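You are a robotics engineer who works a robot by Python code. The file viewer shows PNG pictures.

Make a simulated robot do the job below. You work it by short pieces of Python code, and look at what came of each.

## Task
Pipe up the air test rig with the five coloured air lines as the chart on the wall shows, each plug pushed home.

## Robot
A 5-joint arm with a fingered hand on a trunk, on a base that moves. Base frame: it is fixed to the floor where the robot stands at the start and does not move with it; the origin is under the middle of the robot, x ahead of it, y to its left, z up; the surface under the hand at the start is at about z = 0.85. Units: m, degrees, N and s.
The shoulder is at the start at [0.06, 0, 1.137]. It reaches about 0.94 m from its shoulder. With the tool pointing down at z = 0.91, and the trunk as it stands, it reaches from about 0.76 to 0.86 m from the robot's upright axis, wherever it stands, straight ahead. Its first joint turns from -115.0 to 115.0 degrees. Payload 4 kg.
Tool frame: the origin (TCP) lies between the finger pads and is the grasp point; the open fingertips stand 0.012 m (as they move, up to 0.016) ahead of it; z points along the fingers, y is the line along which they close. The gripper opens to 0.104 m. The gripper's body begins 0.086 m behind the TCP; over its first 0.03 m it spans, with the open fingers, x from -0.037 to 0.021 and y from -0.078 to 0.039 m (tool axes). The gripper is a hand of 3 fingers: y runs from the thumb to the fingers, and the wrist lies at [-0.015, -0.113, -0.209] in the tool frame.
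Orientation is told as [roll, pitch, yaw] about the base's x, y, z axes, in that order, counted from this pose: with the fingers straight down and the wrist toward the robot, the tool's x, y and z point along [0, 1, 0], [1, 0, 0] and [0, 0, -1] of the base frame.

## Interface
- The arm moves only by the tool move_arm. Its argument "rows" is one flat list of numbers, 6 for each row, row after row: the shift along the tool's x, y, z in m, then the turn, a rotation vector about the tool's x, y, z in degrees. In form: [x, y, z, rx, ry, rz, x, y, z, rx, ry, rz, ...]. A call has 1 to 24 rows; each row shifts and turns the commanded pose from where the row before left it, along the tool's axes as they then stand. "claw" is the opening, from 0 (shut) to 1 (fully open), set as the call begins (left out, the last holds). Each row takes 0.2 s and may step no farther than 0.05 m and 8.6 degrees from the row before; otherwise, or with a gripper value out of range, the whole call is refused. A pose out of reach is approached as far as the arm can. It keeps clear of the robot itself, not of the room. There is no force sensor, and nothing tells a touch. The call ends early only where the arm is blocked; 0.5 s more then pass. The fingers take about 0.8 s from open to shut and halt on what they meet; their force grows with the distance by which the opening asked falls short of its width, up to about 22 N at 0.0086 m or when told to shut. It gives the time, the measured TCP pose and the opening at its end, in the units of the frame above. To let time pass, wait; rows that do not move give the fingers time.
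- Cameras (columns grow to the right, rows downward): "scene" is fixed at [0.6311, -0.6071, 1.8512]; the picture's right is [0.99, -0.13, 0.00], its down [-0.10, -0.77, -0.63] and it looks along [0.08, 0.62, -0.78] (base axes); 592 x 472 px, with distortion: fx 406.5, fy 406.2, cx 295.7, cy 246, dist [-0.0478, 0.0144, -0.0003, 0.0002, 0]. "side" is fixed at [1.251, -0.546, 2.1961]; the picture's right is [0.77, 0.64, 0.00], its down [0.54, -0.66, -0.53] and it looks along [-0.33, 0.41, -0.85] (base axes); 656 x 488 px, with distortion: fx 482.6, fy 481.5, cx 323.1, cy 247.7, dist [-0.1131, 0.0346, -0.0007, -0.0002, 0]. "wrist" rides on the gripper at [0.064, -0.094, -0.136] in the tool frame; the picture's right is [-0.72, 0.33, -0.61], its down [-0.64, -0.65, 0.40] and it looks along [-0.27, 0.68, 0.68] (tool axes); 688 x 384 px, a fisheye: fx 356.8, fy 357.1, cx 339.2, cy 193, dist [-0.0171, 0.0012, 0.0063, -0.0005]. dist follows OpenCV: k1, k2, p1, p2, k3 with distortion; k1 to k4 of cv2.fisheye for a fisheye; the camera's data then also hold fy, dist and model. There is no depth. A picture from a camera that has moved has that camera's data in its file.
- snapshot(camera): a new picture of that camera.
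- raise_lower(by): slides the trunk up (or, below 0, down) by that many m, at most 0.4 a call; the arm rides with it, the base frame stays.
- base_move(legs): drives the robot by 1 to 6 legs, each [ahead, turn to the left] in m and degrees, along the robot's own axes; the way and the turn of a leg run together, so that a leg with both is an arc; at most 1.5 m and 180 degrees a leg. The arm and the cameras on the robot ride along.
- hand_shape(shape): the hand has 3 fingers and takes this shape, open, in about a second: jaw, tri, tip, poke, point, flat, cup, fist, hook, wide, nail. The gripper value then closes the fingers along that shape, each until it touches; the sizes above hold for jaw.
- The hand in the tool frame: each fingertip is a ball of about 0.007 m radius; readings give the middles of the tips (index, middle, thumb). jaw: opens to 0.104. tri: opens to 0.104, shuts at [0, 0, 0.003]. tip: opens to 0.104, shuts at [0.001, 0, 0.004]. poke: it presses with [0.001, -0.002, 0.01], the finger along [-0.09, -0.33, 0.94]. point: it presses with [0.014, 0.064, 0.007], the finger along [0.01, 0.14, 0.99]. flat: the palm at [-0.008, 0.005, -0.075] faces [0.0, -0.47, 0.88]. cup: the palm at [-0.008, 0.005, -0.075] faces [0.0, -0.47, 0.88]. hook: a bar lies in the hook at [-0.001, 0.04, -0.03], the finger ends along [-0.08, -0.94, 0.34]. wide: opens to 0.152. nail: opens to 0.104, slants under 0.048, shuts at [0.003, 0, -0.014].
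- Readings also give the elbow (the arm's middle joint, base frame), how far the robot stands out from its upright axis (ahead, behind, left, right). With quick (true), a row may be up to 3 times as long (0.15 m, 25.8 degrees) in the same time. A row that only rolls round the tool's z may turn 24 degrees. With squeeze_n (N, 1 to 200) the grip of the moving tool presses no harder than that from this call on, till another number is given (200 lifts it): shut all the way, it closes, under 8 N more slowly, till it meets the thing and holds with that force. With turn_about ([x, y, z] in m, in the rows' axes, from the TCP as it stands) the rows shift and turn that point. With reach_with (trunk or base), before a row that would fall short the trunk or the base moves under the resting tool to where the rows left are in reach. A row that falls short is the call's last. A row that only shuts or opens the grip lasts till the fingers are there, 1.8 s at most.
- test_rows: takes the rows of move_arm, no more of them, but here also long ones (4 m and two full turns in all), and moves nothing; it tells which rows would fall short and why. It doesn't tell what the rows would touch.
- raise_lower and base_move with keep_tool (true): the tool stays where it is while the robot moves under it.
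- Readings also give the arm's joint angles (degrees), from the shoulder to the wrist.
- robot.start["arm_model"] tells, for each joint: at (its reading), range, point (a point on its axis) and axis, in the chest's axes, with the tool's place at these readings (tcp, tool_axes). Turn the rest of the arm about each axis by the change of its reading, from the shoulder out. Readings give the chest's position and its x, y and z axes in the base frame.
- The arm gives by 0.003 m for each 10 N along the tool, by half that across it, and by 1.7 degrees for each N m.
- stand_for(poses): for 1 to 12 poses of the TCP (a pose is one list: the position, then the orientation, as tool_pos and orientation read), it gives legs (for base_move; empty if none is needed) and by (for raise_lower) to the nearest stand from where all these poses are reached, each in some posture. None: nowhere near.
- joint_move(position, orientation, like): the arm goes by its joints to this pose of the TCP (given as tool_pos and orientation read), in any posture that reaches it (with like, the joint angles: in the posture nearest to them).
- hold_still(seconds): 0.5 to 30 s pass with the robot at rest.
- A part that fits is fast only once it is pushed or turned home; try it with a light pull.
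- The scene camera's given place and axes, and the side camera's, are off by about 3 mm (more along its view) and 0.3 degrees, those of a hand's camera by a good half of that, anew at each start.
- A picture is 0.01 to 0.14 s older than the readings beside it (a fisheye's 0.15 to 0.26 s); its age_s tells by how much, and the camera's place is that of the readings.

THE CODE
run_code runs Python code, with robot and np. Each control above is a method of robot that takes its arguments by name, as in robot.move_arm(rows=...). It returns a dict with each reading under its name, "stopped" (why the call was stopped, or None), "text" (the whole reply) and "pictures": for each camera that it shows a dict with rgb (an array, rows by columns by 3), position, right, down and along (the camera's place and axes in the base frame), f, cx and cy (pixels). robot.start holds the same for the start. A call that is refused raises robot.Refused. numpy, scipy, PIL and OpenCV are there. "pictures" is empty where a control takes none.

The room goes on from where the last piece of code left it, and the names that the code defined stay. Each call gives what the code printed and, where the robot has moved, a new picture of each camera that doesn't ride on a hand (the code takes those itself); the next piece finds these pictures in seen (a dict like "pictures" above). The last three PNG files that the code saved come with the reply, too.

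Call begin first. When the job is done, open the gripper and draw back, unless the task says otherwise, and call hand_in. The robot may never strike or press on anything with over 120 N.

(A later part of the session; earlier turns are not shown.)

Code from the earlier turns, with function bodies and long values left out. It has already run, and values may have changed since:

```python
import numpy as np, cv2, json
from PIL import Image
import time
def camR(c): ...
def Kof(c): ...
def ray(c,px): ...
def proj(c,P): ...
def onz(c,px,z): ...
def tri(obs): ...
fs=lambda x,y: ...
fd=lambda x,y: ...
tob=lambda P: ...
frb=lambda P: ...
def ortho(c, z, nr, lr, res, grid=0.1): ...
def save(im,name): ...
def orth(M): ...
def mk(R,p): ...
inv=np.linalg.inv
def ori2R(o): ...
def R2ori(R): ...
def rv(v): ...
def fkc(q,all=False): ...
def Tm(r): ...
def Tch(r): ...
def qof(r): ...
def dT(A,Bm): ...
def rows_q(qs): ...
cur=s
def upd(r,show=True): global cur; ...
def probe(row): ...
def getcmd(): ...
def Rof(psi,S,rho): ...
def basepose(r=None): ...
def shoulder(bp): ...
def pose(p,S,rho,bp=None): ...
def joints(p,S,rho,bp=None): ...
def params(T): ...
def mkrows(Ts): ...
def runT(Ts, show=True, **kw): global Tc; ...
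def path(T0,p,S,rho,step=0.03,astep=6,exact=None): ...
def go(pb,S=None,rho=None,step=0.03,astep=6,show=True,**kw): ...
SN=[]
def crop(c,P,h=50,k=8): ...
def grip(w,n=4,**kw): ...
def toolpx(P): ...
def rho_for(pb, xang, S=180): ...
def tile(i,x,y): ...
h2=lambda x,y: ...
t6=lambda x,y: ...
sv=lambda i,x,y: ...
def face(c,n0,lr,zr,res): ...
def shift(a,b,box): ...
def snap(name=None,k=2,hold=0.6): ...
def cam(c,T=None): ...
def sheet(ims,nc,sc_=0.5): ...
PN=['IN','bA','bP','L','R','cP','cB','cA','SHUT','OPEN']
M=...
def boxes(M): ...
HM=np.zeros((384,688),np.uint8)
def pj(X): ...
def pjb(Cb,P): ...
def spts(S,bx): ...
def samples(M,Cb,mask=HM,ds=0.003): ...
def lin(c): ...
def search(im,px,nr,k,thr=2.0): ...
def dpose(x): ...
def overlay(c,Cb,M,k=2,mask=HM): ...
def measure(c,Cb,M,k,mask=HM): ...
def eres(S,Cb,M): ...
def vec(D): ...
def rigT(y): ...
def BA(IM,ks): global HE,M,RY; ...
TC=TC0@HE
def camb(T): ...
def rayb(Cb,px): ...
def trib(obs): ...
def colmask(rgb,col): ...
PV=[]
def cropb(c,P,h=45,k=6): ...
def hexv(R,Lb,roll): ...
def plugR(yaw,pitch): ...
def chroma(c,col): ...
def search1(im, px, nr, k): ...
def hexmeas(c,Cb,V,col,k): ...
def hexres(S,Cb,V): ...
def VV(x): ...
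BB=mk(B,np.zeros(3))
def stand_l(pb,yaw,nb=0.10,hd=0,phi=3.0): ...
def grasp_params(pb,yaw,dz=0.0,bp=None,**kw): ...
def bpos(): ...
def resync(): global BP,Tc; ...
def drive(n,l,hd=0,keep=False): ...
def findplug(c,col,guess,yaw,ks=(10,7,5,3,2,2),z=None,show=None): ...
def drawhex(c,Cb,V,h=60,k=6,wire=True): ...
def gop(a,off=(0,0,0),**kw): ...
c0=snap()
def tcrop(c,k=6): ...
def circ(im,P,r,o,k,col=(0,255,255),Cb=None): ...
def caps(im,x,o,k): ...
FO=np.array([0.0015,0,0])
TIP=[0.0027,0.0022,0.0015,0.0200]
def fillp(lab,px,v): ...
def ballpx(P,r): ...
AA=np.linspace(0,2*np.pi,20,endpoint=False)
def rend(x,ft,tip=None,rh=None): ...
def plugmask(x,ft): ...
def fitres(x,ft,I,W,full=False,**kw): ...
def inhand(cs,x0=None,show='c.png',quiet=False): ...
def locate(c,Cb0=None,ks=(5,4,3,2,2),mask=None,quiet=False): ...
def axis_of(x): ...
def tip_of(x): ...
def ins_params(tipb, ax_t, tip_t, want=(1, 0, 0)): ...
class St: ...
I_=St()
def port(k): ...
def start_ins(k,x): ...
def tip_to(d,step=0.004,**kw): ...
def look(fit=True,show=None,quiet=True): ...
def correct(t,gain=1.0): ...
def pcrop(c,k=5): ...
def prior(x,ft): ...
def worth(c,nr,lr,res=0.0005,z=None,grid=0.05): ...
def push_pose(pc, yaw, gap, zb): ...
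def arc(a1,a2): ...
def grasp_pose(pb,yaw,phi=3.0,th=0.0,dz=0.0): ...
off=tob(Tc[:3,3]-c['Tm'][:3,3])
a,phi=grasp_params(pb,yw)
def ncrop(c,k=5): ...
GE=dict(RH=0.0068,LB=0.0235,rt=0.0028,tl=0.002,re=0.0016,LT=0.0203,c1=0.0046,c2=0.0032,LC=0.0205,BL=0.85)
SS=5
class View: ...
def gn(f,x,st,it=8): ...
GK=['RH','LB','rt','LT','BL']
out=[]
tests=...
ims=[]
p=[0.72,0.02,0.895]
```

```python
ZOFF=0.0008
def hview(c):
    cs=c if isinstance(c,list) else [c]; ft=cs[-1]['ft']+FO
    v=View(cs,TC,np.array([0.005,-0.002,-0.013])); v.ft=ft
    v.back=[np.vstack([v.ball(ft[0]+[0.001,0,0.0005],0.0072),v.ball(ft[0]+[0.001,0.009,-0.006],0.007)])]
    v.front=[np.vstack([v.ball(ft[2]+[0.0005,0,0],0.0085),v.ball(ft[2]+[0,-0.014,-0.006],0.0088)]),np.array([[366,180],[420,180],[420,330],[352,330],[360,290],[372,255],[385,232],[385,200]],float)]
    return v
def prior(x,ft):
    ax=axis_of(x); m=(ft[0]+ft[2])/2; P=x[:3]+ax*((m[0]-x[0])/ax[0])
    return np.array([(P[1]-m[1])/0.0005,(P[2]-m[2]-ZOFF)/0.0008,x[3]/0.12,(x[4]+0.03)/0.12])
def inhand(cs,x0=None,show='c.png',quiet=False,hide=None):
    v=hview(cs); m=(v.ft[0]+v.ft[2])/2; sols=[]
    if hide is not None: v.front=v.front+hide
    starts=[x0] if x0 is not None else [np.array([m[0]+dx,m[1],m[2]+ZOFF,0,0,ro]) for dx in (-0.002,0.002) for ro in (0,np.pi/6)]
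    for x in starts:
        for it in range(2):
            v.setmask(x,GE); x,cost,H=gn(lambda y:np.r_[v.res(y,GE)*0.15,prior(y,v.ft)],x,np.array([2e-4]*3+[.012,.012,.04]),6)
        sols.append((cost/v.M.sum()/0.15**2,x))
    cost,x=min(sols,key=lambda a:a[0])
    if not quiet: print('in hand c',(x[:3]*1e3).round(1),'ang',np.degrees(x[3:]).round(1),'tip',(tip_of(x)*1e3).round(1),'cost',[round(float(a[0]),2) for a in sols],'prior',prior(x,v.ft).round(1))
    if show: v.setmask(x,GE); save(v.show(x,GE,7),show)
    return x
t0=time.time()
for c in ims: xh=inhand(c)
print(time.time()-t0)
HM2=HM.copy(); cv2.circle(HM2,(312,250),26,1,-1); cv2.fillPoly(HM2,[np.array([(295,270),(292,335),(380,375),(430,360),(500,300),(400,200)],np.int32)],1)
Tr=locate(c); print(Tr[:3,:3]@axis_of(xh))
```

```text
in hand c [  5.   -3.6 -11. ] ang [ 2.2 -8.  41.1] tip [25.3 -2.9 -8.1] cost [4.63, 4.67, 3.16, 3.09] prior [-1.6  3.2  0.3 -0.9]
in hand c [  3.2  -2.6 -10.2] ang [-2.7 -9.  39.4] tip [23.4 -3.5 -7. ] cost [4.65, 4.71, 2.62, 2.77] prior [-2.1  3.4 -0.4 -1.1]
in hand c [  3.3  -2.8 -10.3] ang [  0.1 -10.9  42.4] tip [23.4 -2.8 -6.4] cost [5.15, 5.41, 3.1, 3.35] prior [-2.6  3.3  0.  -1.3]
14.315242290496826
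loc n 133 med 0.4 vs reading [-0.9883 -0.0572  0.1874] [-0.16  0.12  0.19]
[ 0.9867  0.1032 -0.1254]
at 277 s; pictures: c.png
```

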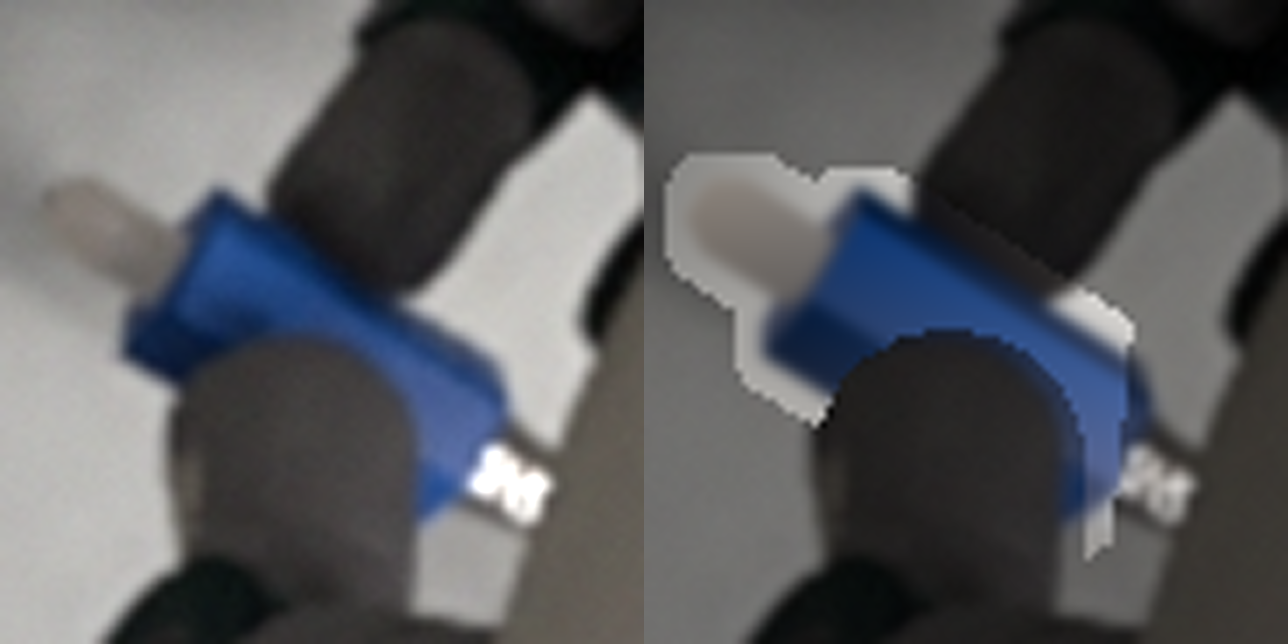

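```python
ZOFF=0.004
def hview(c):
    cs=c if isinstance(c,list) else [c]; ft=cs[-1]['ft']+FO
    v=View(cs,TC,np.array([0.004,-0.002,-0.010])); v.ft=ft
    v.back=[np.vstack([v.ball(ft[0]+[0.001,0,0.0005],0.0072),v.ball(ft[0]+[0.001,0.009,-0.006],0.007)])]
    v.front=[np.vstack([v.ball(ft[2]+[0.0005,0,0],0.0085),v.ball(ft[2]+[0,-0.014,-0.006],0.0088)]),np.array([(396,220),(378,242),(367,262),(357,298),(353,330),(430,330),(430,220)],float),np.array([(372,235),(371,258),(390,258),(390,220)],float)]
    return v
def prior(x,ft):
    ax=axis_of(x); m=(ft[0]+ft[2])/2; P=x[:3]+ax*((m[0]-x[0])/ax[0])
    return np.array([(P[1]-m[1]-0.0002)/0.0004,(P[2]-m[2]-ZOFF)/0.0015,x[3]/0.12,(x[4]+0.03)/0.12])
for c in ims: xh=inhand(c,xh)
def start_ins(k,x):
    I_.k=k; I_.x=x.copy(); I_.ax=axis_of(x); I_.tip=tip_of(x); I_.off=np.zeros(3); I_.d=None; I_.pics=[]; I_.dz=0.0
start_ins('L',xh); a=ins_params(port('L'),I_.ax,I_.tip); print(a,joints(*a))
```

```text
in hand c [ 3.9 -2.4 -9.2] ang [ 3.2 -9.2 37.3] tip [24.1 -1.3 -6. ] cost [3.39] prior [ 0.8  0.8  0.5 -1.1]
in hand c [ 2.3 -1.3 -8.4] ang [ -1.2 -11.3  39.4] tip [22.4 -1.7 -4.4] cost [3.6] prior [ 0.1  1.  -0.2 -1.4]
in hand c [ 2.3 -1.2 -8.1] ang [ -0.1 -10.3  39.9] tip [22.5 -1.3 -4.4] cost [4.21] prior [ 0.3  1.2 -0.  -1.2]
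(array([0.6318, 0.451 , 0.8958]), np.float64(171.30084713836547), np.float64(75.41535500650905)) (array([20.4033, 55.1255, 70.6023, 45.573 , 75.4154]), np.float64(0.6093379686473751))
at 277 s; pictures: c.png
```

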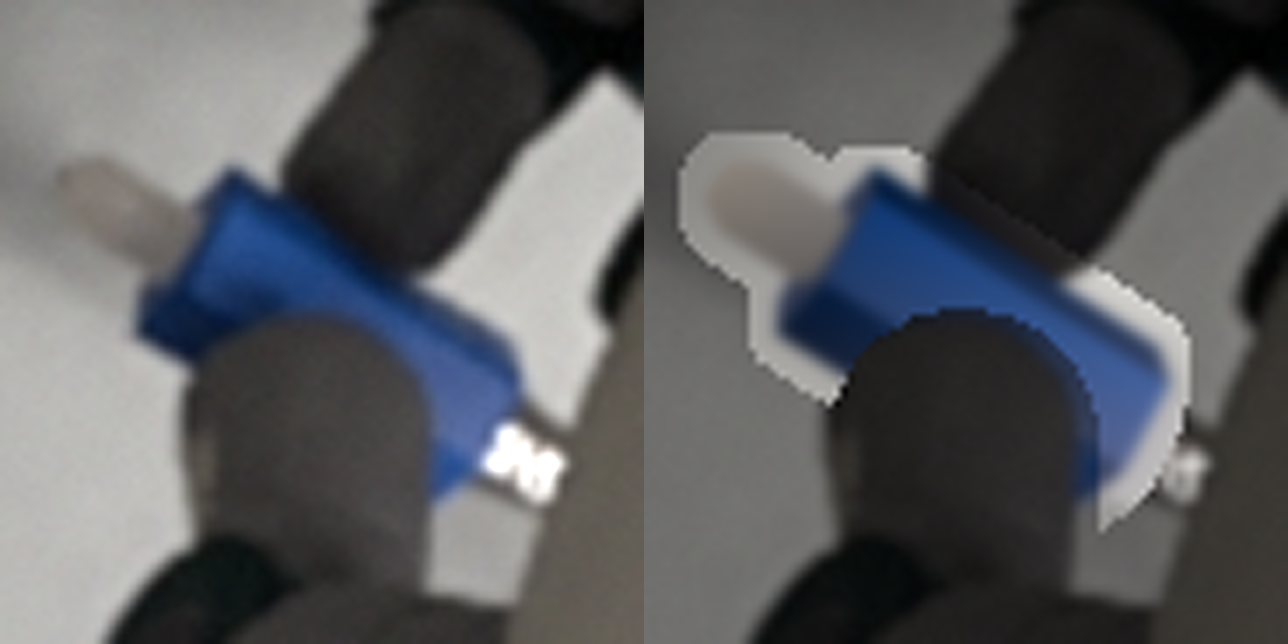

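```python
for i in (-12,-11,-10,-9,-8):
    c=SN[i]; v=hview(c); Tb=BB@c['Tm']; 
    P=inv(Tb)@np.r_[0.6066,0.1804,0.8557,1]; ax=Tb[:3,:3].T@[np.cos(1.35),np.sin(1.35),0]
    x=np.r_[P[:3],np.arctan2(ax[1],ax[0]),-np.arcsin(ax[2]),0]; x00=x.copy()
    for it in range(3):
        v.setmask(x,GE); x,cost,H=gn(lambda y:np.r_[v.res(y,GE)*0.15,(y[2]-x00[2])/0.004],x,np.array([2e-4]*3+[.012,.012,.04]),8)
    a_=Tb[:3,:3]@axis_of(x); print(i,Tb[:3,:3]@x[:3]+Tb[:3,3],'pitch',np.degrees(np.arcsin(a_[2])).round(1),'yaw',np.degrees(np.arctan2(a_[1],a_[0])).round(1),(x[:3]*1e3).round(1),np.degrees(x[3:]).round(1),c['ft'][[0,2]].ravel())
```

```text
-12 [0.6092 0.1791 0.8517] pitch 0.6 yaw 77.0 [ 2.1  3.6 -8.3] [ 0.8 -4.9  3.8] [ 0.0013  0.0201 -0.014   0.0017 -0.0211 -0.0152]
-11 [0.609  0.1796 0.8511] pitch 0.1 yaw 76.5 [ 1.7  3.8 -9.3] [ 1.  -5.3  4.3] [ 0.0013  0.0201 -0.014   0.0014 -0.0208 -0.0153]
-10 [0.6095 0.1787 0.8499] pitch -0.9 yaw 75.2 [ 0.3  4.6 -7.7] [ 2.4 -6.3  4.3] [ 0.0013  0.0201 -0.014   0.0015 -0.0196 -0.0147]
-9 [0.6094 0.1799 0.8526] pitch -0.5 yaw 77.6 [ 1.2  3.5 -9. ] [-0.1 -5.7  3. ] [ 0.0013  0.0201 -0.014   0.0038 -0.0205 -0.0157]
-8 [0.6063 0.1809 0.854 ] pitch 1.1 yaw 73.9 [  2.2   1.5 -11.1] [  3.4  -4.2 -22.6] [ 0.0027  0.0099 -0.014   0.003  -0.0145 -0.0148]
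at 277 s; pictures: none, as the robot has not moved
```

```python
for i in range(-7,0):
    c=SN[i]; v=hview(c); x=xh.copy(); m=(v.ft[0]+v.ft[2])/2
    for it in range(3):
        v.setmask(x,GE); x,cost,H=gn(lambda y:np.r_[v.res(y,GE)*0.15,(y[2]+0.009)/0.01],x,np.array([2e-4]*3+[.012,.012,.04]),8)
    d=x[:3]-TC[:3,3]; xm=TC[:3,3]+d*(m[1]-TC[1,3])/d[1]
    print(i,(x[:3]*1e3).round(1),np.degrees(x[3:]).round(1),'mid rule',(xm*1e3).round(1),'mid',(m*1e3).round(1))
```

```text
-7 [ 1.6  0.4 -5.7] [-2.3 -6.4 41. ] mid rule [ 3.2 -1.9 -8.8] mid [  4.9  -1.8 -14.4]
-6 [ 4.  -1.8 -7.2] [-2.2 -6.4 43.2] mid rule [ 4.8 -2.9 -8.8] mid [  6.1  -2.9 -13.8]
-5 [ 3.5 -1.  -6.3] [-2.4 -7.2 41. ] mid rule [ 4.8 -2.9 -9. ] mid [  6.1  -2.9 -13.8]
-4 [ 2.1 -0.6 -5.2] [  7.  -11.8  40.5] mid rule [ 3.4 -2.5 -7.9] mid [  4.6  -2.5 -14. ]
-3 [ 3.1 -1.3 -7.7] [  3.8 -10.3  35.8] mid rule [ 4.2 -2.9 -9.9] mid [  5.2  -2.8 -14.2]
-2 [ 1.7 -0.3 -7.1] [ -1.2 -11.3  39. ] mid rule [ 2.5 -1.5 -8.7] mid [  3.6  -1.6 -13.6]
-1 [ 1.9 -0.6 -7.2] [ -0.2 -10.4  39. ] mid rule [ 2.6 -1.5 -8.5] mid [  3.6  -1.6 -13.6]
at 277 s; pictures: none, as the robot has not moved
```

```python
GE.update(RH=0.0066,LB=0.0233,LT=0.0202); RH,LB=GE['RH'],GE['LB']; TIP[3]=GE['LT']
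xh=inhand(SN[-2:],xh,show=None); start_ins('L',xh)
def pcrop(c,k=5): return np.clip(np.array(Image.fromarray(c['rgb']).crop((265,190,375,300)).resize((110*k,110*k),Image.BICUBIC))*1.6,0,255).astype(np.uint8)
def rigmask(Tr):
    # block and boss outlines, in pixels, that may hide the plug's tip
    Cb=Tr@TC; lo,hi,r=boxes(M); j=8+PN.index(I_.k); out=[]
    for a,b in [(lo[j]-0.001,hi[j]+0.001),(np.array([M['nF']-0.001,M[I_.k]-0.03,0.9]),np.array([M['nF']+0.02,M[I_.k]+0.03,M['zT']]))]:
        out.append(pjb(Cb,np.array([[x,y,z] for x in(a[0],b[0]) for y in(a[1],b[1]) for z in(a[2],b[2])])))
    return out
def look(fit=True,show=None,quiet=True):
    c=snap(); Tr=locate(c,quiet=quiet)
    if fit: I_.x=inhand(c,I_.x,show=show,quiet=quiet,hide=rigmask(Tr))
    t=Tr[:3,:3]@tip_of(I_.x)+Tr[:3,3]-port(I_.k); ax=Tr[:3,:3]@axis_of(I_.x); tc=Tr[:3,:3]@I_.tip+Tr[:3,3]-port(I_.k)
    print('cmd d %.1f'%(I_.d*1e3),'tip-port',(t*1e3).round(1),'rigid',(tc*1e3).round(1),'yaw,pitch',np.degrees(np.arcsin(ax[1:])).round(1),'in hand',(tip_of(I_.x)*1e3).round(1),'open',cur['opening'],'ft',(c['ft'][[0,2]].ravel()*1e3).round(1))
    I_.pics.append(c); I_.t=t; return t
tip_to(-0.032,0.008); tip_to(-0.022); t=look(quiet=False); correct(t)
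tip_to(-0.012); t=look(); correct(t,0.7)
tip_to(-0.004); t=look(show='c2.png')
save(sheet([pcrop(c) for c in I_.pics],3,1.0),'c.png')
```

```text
in hand c [ 2.6 -1.5 -8.7] ang [ -1.1 -10.4  38.7] tip [22.5 -1.9 -5. ] cost [3.62] prior [-0.5  0.8 -0.2 -1.3]
loc n 185 med 0.29 vs reading [ 0.6958  0.2449 -0.0699] [ 0.01  0.   -0.1 ]
in hand c [ 2.9 -1.8 -8.6] ang [  1.1 -11.5  37.6] tip [22.7 -1.5 -4.6] cost [3.51] prior [-1.1  1.3  0.2 -1.4]
cmd d -22.0 tip-port [-23.1   0.9   0.3] rigid [-23.3   1.    0.9] yaw,pitch [-1.3 -2.3] in hand [22.7 -1.5 -4.6] open 0.0061 ft [  2.7   9.5 -12.7   2.9 -12.6 -15.9]
cmd d -12.0 tip-port [-11.3   0.9   0.7] rigid [-11.6   1.1   1.1] yaw,pitch [-1.7 -1.8] in hand [22.8 -1.5 -4.8] open 0.0061 ft [  2.7   9.5 -12.7   2.9 -12.6 -15.9]
cmd d -4.0 tip-port [-2.8  0.4  0.7] rigid [-3.3  0.6  1.2] yaw,pitch [-1.4 -2.1] in hand [22.9 -1.5 -4.6] open 0.0061 ft [  2.7   9.5 -12.7   2.9 -12.6 -15.9]
at 283 s; pictures: scene, side, c2.png, c.png
```

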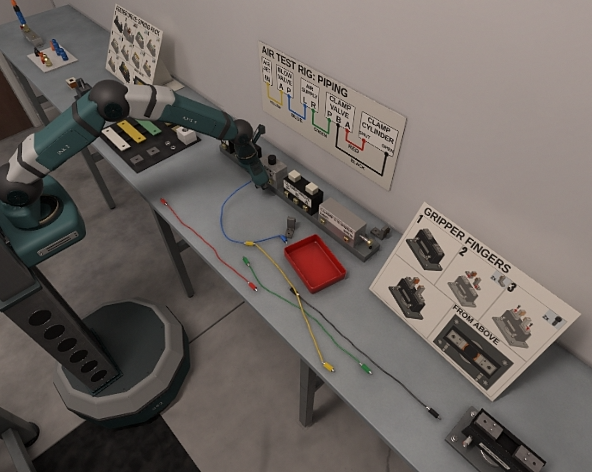

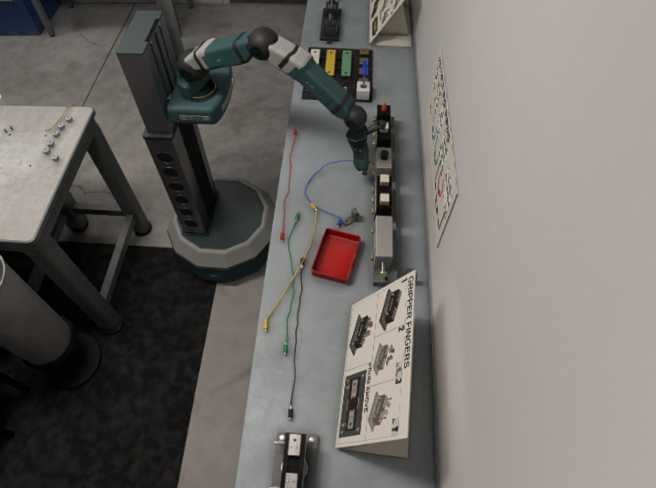

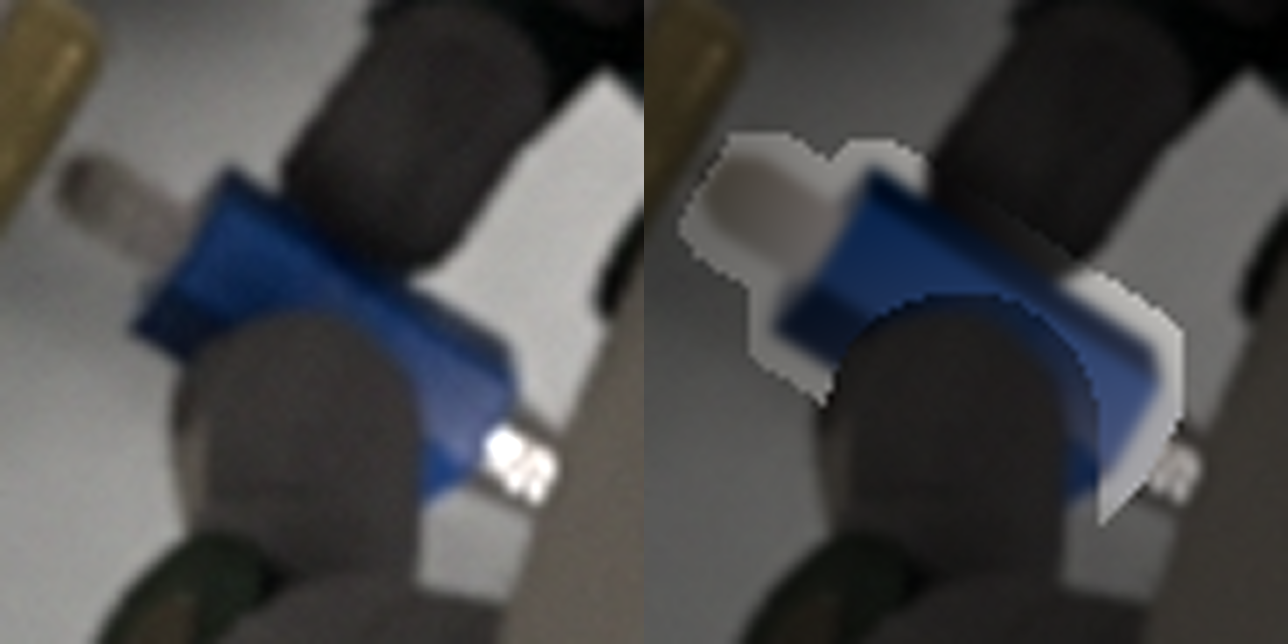

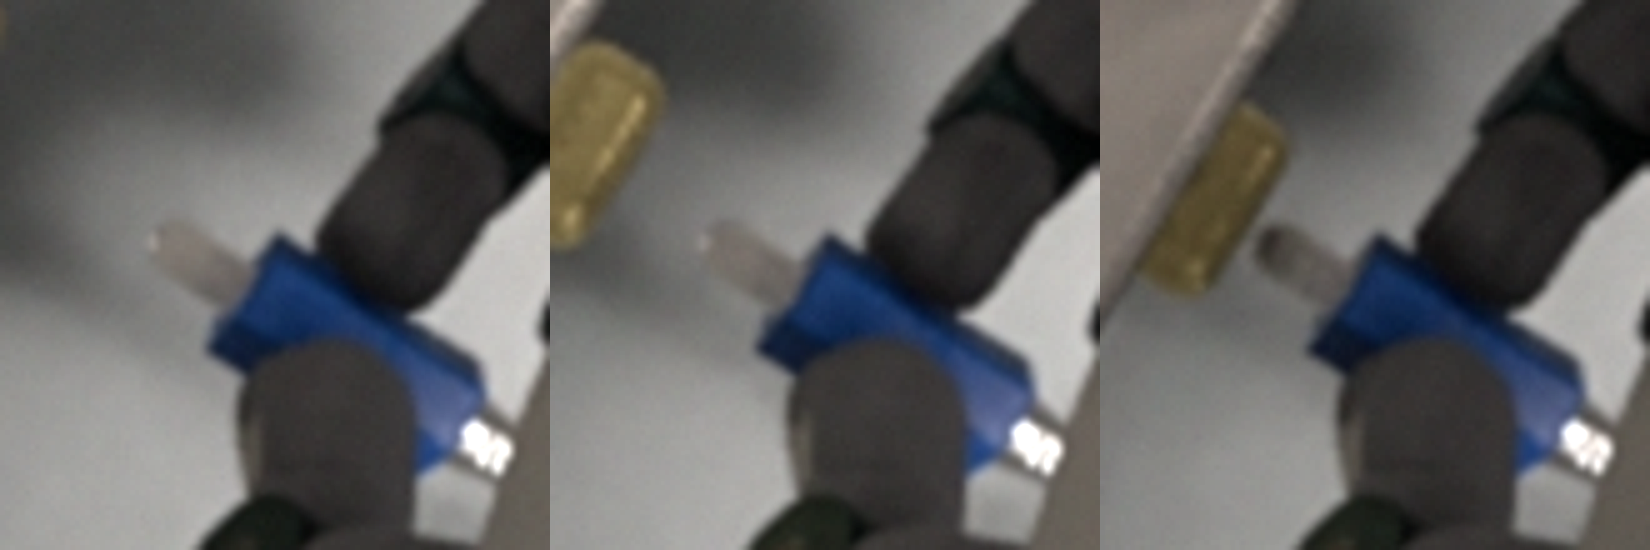

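```python
I_.pics=[]; I_.off+=[0,-0.0004,-0.0006]
for d in (-0.001,0.0015,0.004):
    tip_to(d,0.002); t=look()
    if np.linalg.norm(tip_of(I_.x)-I_.tip)>0.004: break
save(sheet([pcrop(c) for c in I_.pics],3,1.0),'c.png')
```

```text
cmd d -1.0 tip-port [-0.6  0.1  1. ] rigid [-0.8 -0.3 -0.1] yaw,pitch [-0.8  0.3] in hand [22.8 -2.8 -5.6] open 0.0061 ft [  3.4   8.6 -13.1   2.8 -14.  -14.8]
cmd d 1.5 tip-port [0.4 0.  1.5] rigid [ 0.4 -0.4 -0.4] yaw,pitch [-0.4  2.9] in hand [22.7 -3.3 -6.3] open 0.0061 ft [  3.7   8.8 -12.8   2.8 -14.  -14.8]
cmd d 4.0 tip-port [1.9 0.1 1. ] rigid [ 2.4 -1.2  0.1] yaw,pitch [0.9 1.7] in hand [22.  -3.5 -5.1] open 0.0061 ft [  3.7   8.8 -12.8   2.1 -14.1 -14.3]
at 286 s; pictures: scene, side, c.png
```

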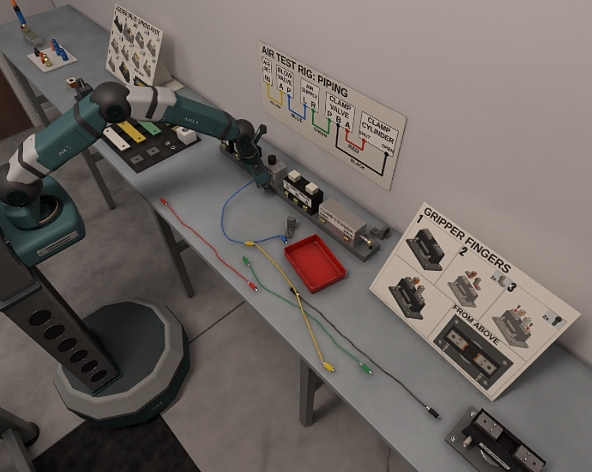

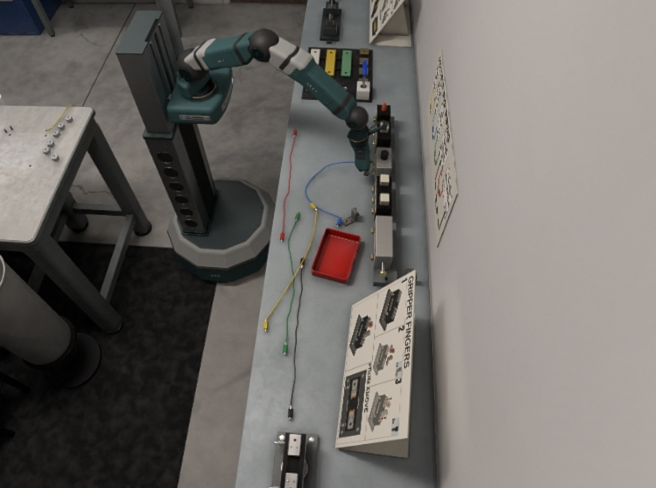

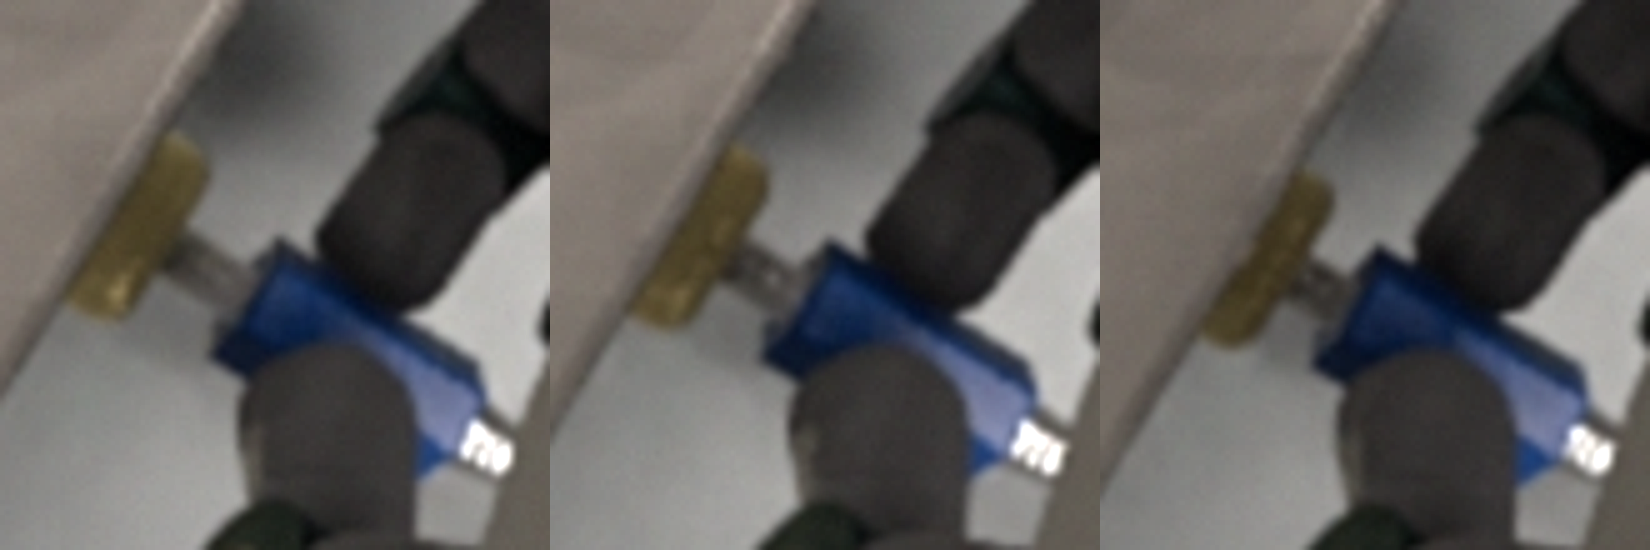

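```python
I_.pics=[]; I_.off+=[0,0.0005,0]
for d in (0.007,0.010,0.0125):
    tip_to(d,0.002); t=look()
    if np.linalg.norm(tip_of(I_.x)-I_.tip)>0.004 or t[0]>0.008: break
save(sheet([pcrop(c) for c in I_.pics],3,1.0),'c.png')
```

```text
cmd d 7.0 tip-port [2.2 0.1 0.5] rigid [ 3.1 -0.7 -0.7] yaw,pitch [-0.9  3.4] in hand [21.7 -3.2 -5.7] open 0.0061 ft [  3.7   8.8 -12.8   2.1 -14.1 -14.3]
cmd d 10.0 tip-port [2.7 0.1 1.7] rigid [ 6.8 -0.8 -0.8] yaw,pitch [0.4 7.1] in hand [18.7 -4.  -7.3] open 0.0064 ft [  3.7   8.8 -12.8   2.1 -14.1 -14.3]
at 289 s; pictures: scene, side, c.png
```

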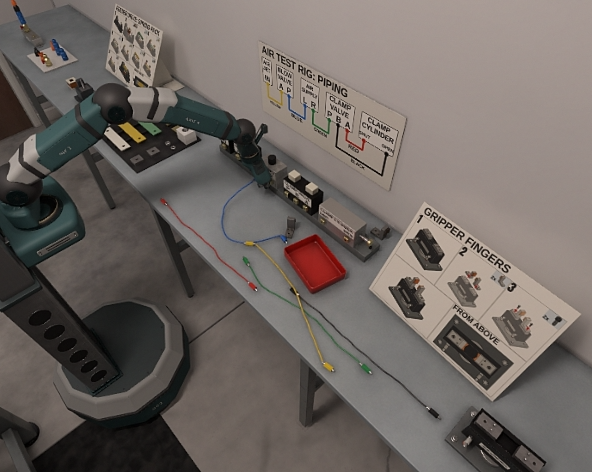

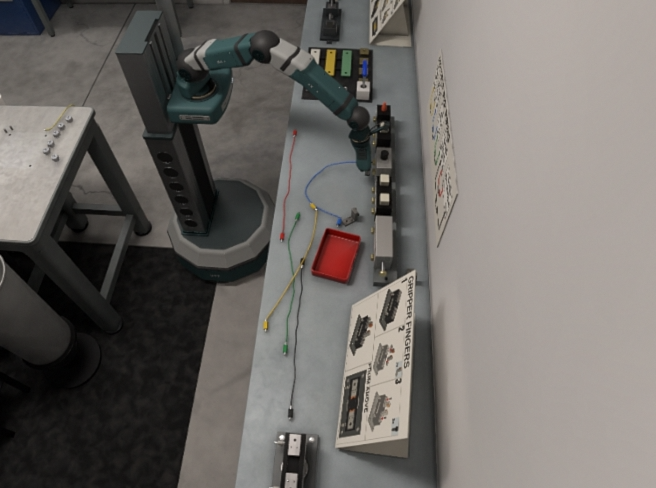

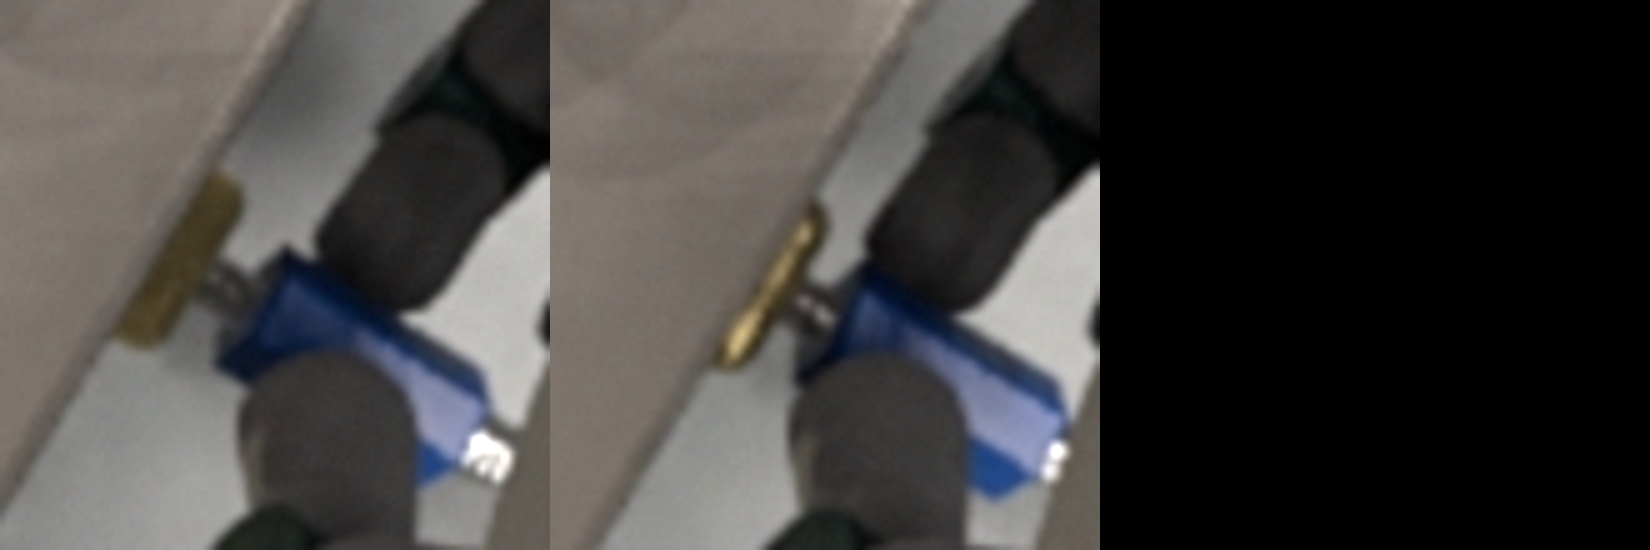

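```python
I_.pics=[]
I_.off+=[0,0,0.003]; tip_to(0.009,0.002,claw=0.0,squeeze_n=20); t=look()
I_.tip0=tip_of(I_.x)
for d in (0.012,0.0145):
    tip_to(d,0.002); t=look()
    if np.linalg.norm(tip_of(I_.x)-I_.tip0)>0.002 or t[0]>0.008: break
save(sheet([pcrop(c) for c in I_.pics],3,1.0),'c.png')
```

```text
cmd d 9.0 tip-port [ 3.5 -0.1  1.2] rigid [ 6.1 -0.1  1.3] yaw,pitch [-2.4 -3. ] in hand [19.9 -1.8 -5.4] open 0.0058 ft [  4.3   9.  -13.9   3.3 -13.9 -14. ]
cmd d 12.0 tip-port [ 4.3 -0.3  2.1] rigid [ 7.5 -0.7  1.4] yaw,pitch [-0.6 -2.6] in hand [19.4 -2.6 -5.9] open 0.0058 ft [  3.1   8.2 -14.    3.3 -13.9 -14. ]
cmd d 14.5 tip-port [ 5.6 -0.3  4.6] rigid [11.2 -1.1  1.3] yaw,pitch [0.8 8.9] in hand [17.4 -4.3 -8.3] open 0.0057 ft [  3.1   8.2 -14.    3.3 -13.9 -14. ]
at 293 s; pictures: scene, side, c.png
```

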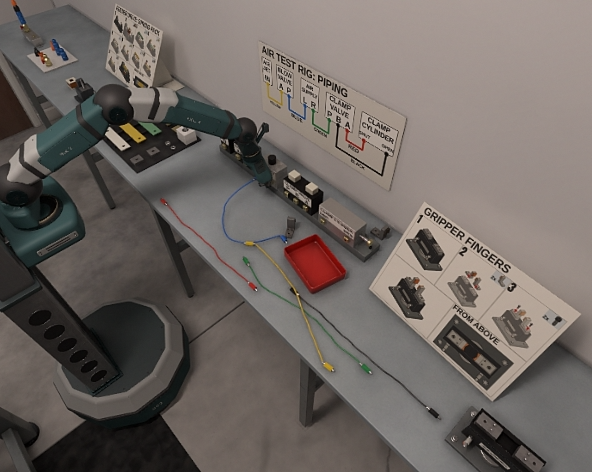

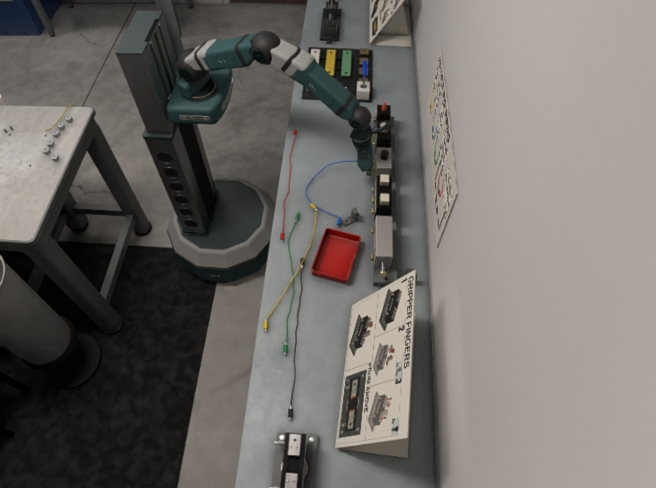

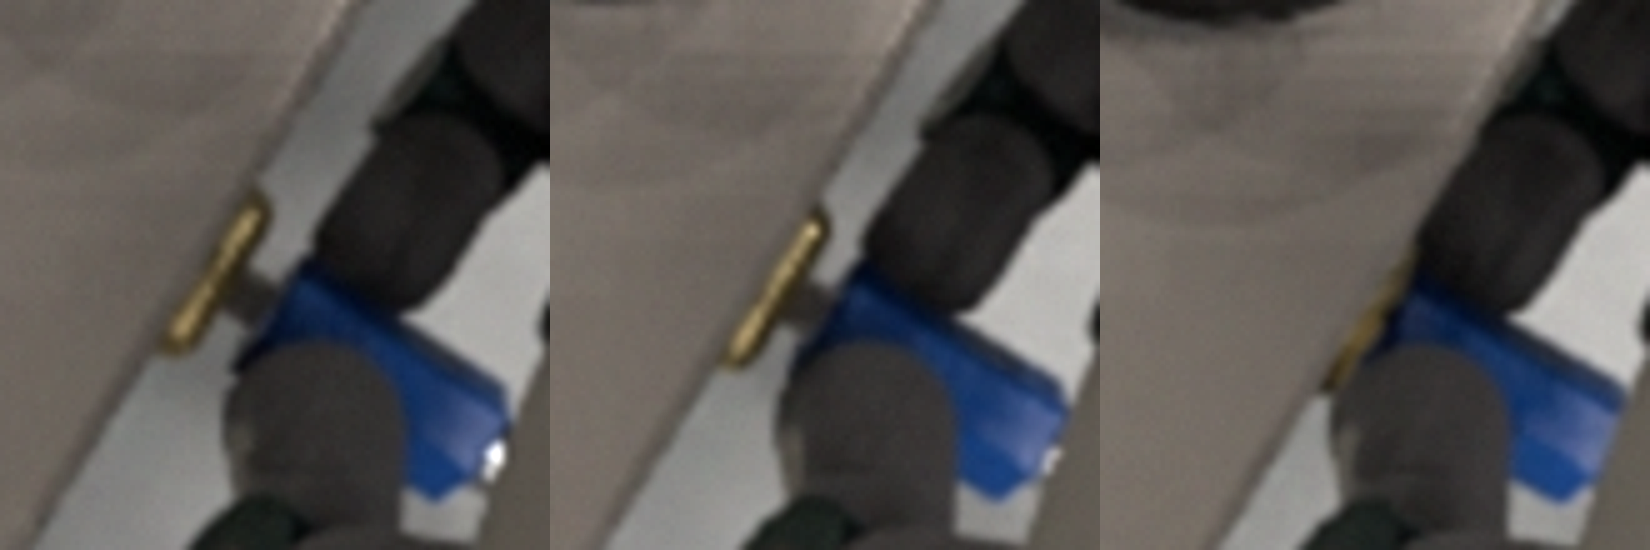

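```python
I_.pics=[]
tip_to(0.012,0.002)
grip(0.020); I_.pics.append(snap())
tip_to(-0.006,0.004); c=snap('w.png'); I_.pics.append(c); Tr=locate(c)
def seated(c,k,show='c2.png',x0=None,fixed=True):
    Tr=c['Tr']; v=View(c,c['Cb'],port(k)+[-0.014,0,0]); ft=(Tr[:3,:3]@(c['ft']+FO).T).T+Tr[:3,3]; Rr=Tr[:3,:3]
    v.back=[np.vstack([v.ball(ft[0],0.0072),v.ball(ft[0]+Rr@[0.001,0.009,-0.006],0.007)])]
    v.front=[np.vstack([v.ball(ft[2],0.0088),v.ball(ft[2]+Rr@[0,-0.014,-0.006],0.0088)]),np.array([(396,220),(378,242),(367,262),(357,298),(353,330),(430,330),(430,220)],float)]
    kk=I_.k; I_.k=k; v.front+=rigmask(Tr); I_.k=kk; sols=[]
    for d in (0.005,0.0085):
      for ro in (0,np.pi/6):
        x=np.r_[port(k)+[d-GE['LT'],0,0],0,0,ro]
        def pr(y):
            m=y[:3]+axis_of(y)*(GE['LT']-0.003)-port(k); return np.array([m[1]/0.0005,m[2]/0.0003,y[3]/0.05,y[4]/0.04])
        for it in range(2):
            v.setmask(x,GE); x,cost,H=gn(lambda y:np.r_[v.res(y,GE)*0.15,pr(y)],x,np.array([2e-4]*3+[.012,.012,.04]),6)
        sols.append((cost/v.M.sum(),x))
    x=min(sols,key=lambda a:a[0])[1]; print(k,'depth',((tip_of(x)-port(k))*1e3).round(1),np.degrees(x[3:]).round(1),[round((tip_of(a[1])-port(k))[0]*1e3,1) for a in sols])
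    if show: v.setmask(x,GE); save(v.show(x,GE,7),show)
    return x
xs=seated(c,'L')
```

```text
open 0.0214 [[0.0028, 0.018, -0.0146], [-0.0092, -0.0036, -0.0472], [0.0035, -0.0184, -0.015]]
loc n 197 med 0.19 vs reading [0.0038 0.3108 0.5517] [ 0.14  0.18 -0.16]
L depth [6.4 0.2 0. ] [ 1.   0.4 10.4] [np.float64(6.4), np.float64(6.3), np.float64(6.4), np.float64(6.4)]
at 298 s; pictures: scene, side, w.png, c2.png
```

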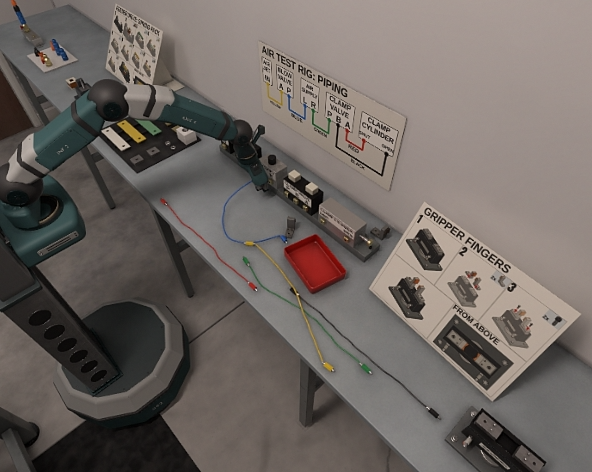

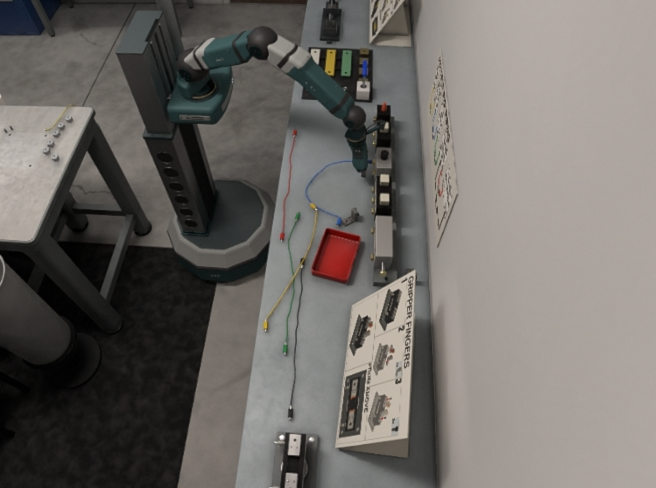

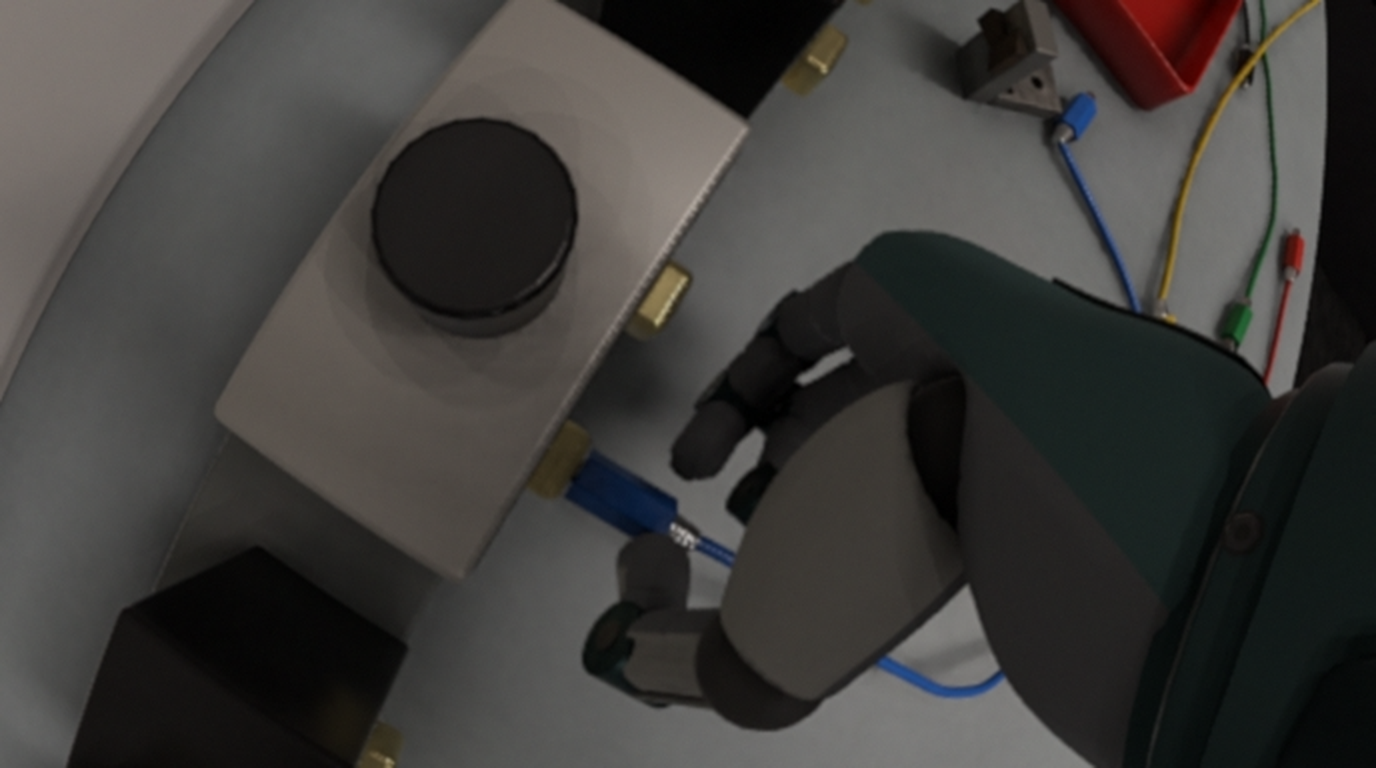

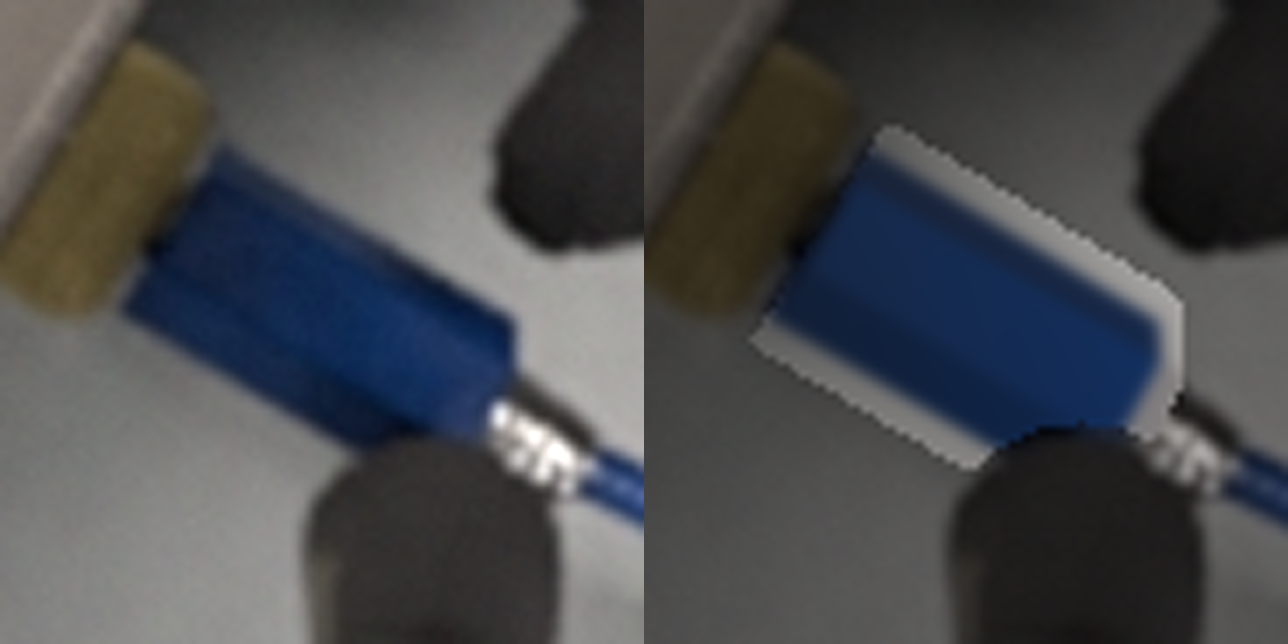

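```python
PP=np.array([0.005,-0.0005,-0.012])
def pinch_to(d,step=0.004,**kw):
    I_.d=d; a=ins_params(port(I_.k)+[d,0,0]+I_.off,I_.ax,PP); return gop(a,step=step,astep=4,show=False,**kw)
def plook(depth=False):
    c=snap(); Tr=locate(c,quiet=True); t=Tr[:3,:3]@PP+Tr[:3,3]-port(I_.k); I_.pics.append(c)
    print('cmd %.1f'%(I_.d*1e3),'pinch-port',(t*1e3).round(1),'open',cur['opening'],'ft',(c['ft'][[0,2]].ravel()*1e3).round(1))
    if depth: I_.xs=seated(c,I_.k,show=None)
    return t
I_.pics=[]
rear=0.0064-GE['LT']-GE['LB']/2; d0=rear-0.0075
pinch_to(d0-0.004); t=plook(); I_.off[1:]-=t[1:]*0.8; pinch_to(d0); t=plook()
grip(0.0,n=5,squeeze_n=15); t=plook(True)
for dd in (0.004,0.007,0.010):
    pinch_to(d0+dd,0.002); t=plook(True)
save(sheet([pcrop(c,4) for c in I_.pics],3,1.0),'c.png')
```

```text
cmd -36.9 pinch-port [-36.3  -0.9   2.5] open 0.0211 ft [  2.8  18.  -14.6   2.6 -18.2 -15.3]
cmd -33.0 pinch-port [-32.4   0.4   0.7] open 0.0211 ft [  2.8  18.  -14.6   2.6 -18.2 -15.3]
open 0.0012 [[0.0064, 0.0056, -0.0146], [-0.0089, -0.0022, -0.0577], [0.0024, -0.0095, -0.0156]]
cmd -33.0 pinch-port [-33.7   0.2   0.5] open 0.0012 ft [  6.4   5.6 -14.6   2.4  -9.5 -15.6]
L depth [6.2 0.1 0. ] [-0.2 -0.4 12.5] [np.float64(6.1), np.float64(6.1), np.float64(6.2), np.float64(6.1)]
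cmd -28.9 pinch-port [-32.2  -0.7  -0.2] open 0.0011 ft [  6.4   5.6 -14.6   2.4  -9.5 -15.6]
L depth [6.5 0.1 0. ] [ 1.  -1.  12.8] [np.float64(6.5), np.float64(6.5), np.float64(6.5), np.float64(6.5)]
cmd -25.9 pinch-port [-31.4  -0.3  -0.1] open 0.0008 ft [  6.4   5.6 -14.6   2.4  -9.5 -15.6]
L depth [6.9 0.2 0.1] [ 0.5 -1.  13.3] [np.float64(7.0), np.float64(6.7), np.float64(6.9), np.float64(6.8)]
cmd -22.9 pinch-port [-29.2  -0.1  -0.9] open 0.0007 ft [  5.8   4.8 -12.5   1.4 -10.1 -15.3]
L depth [7.5 0.1 0. ] [ 0.1 -0.2 16. ] [np.float64(7.5), np.float64(7.4), np.float64(7.5), np.float64(7.4)]
at 308 s; pictures: scene, side, c.png
```

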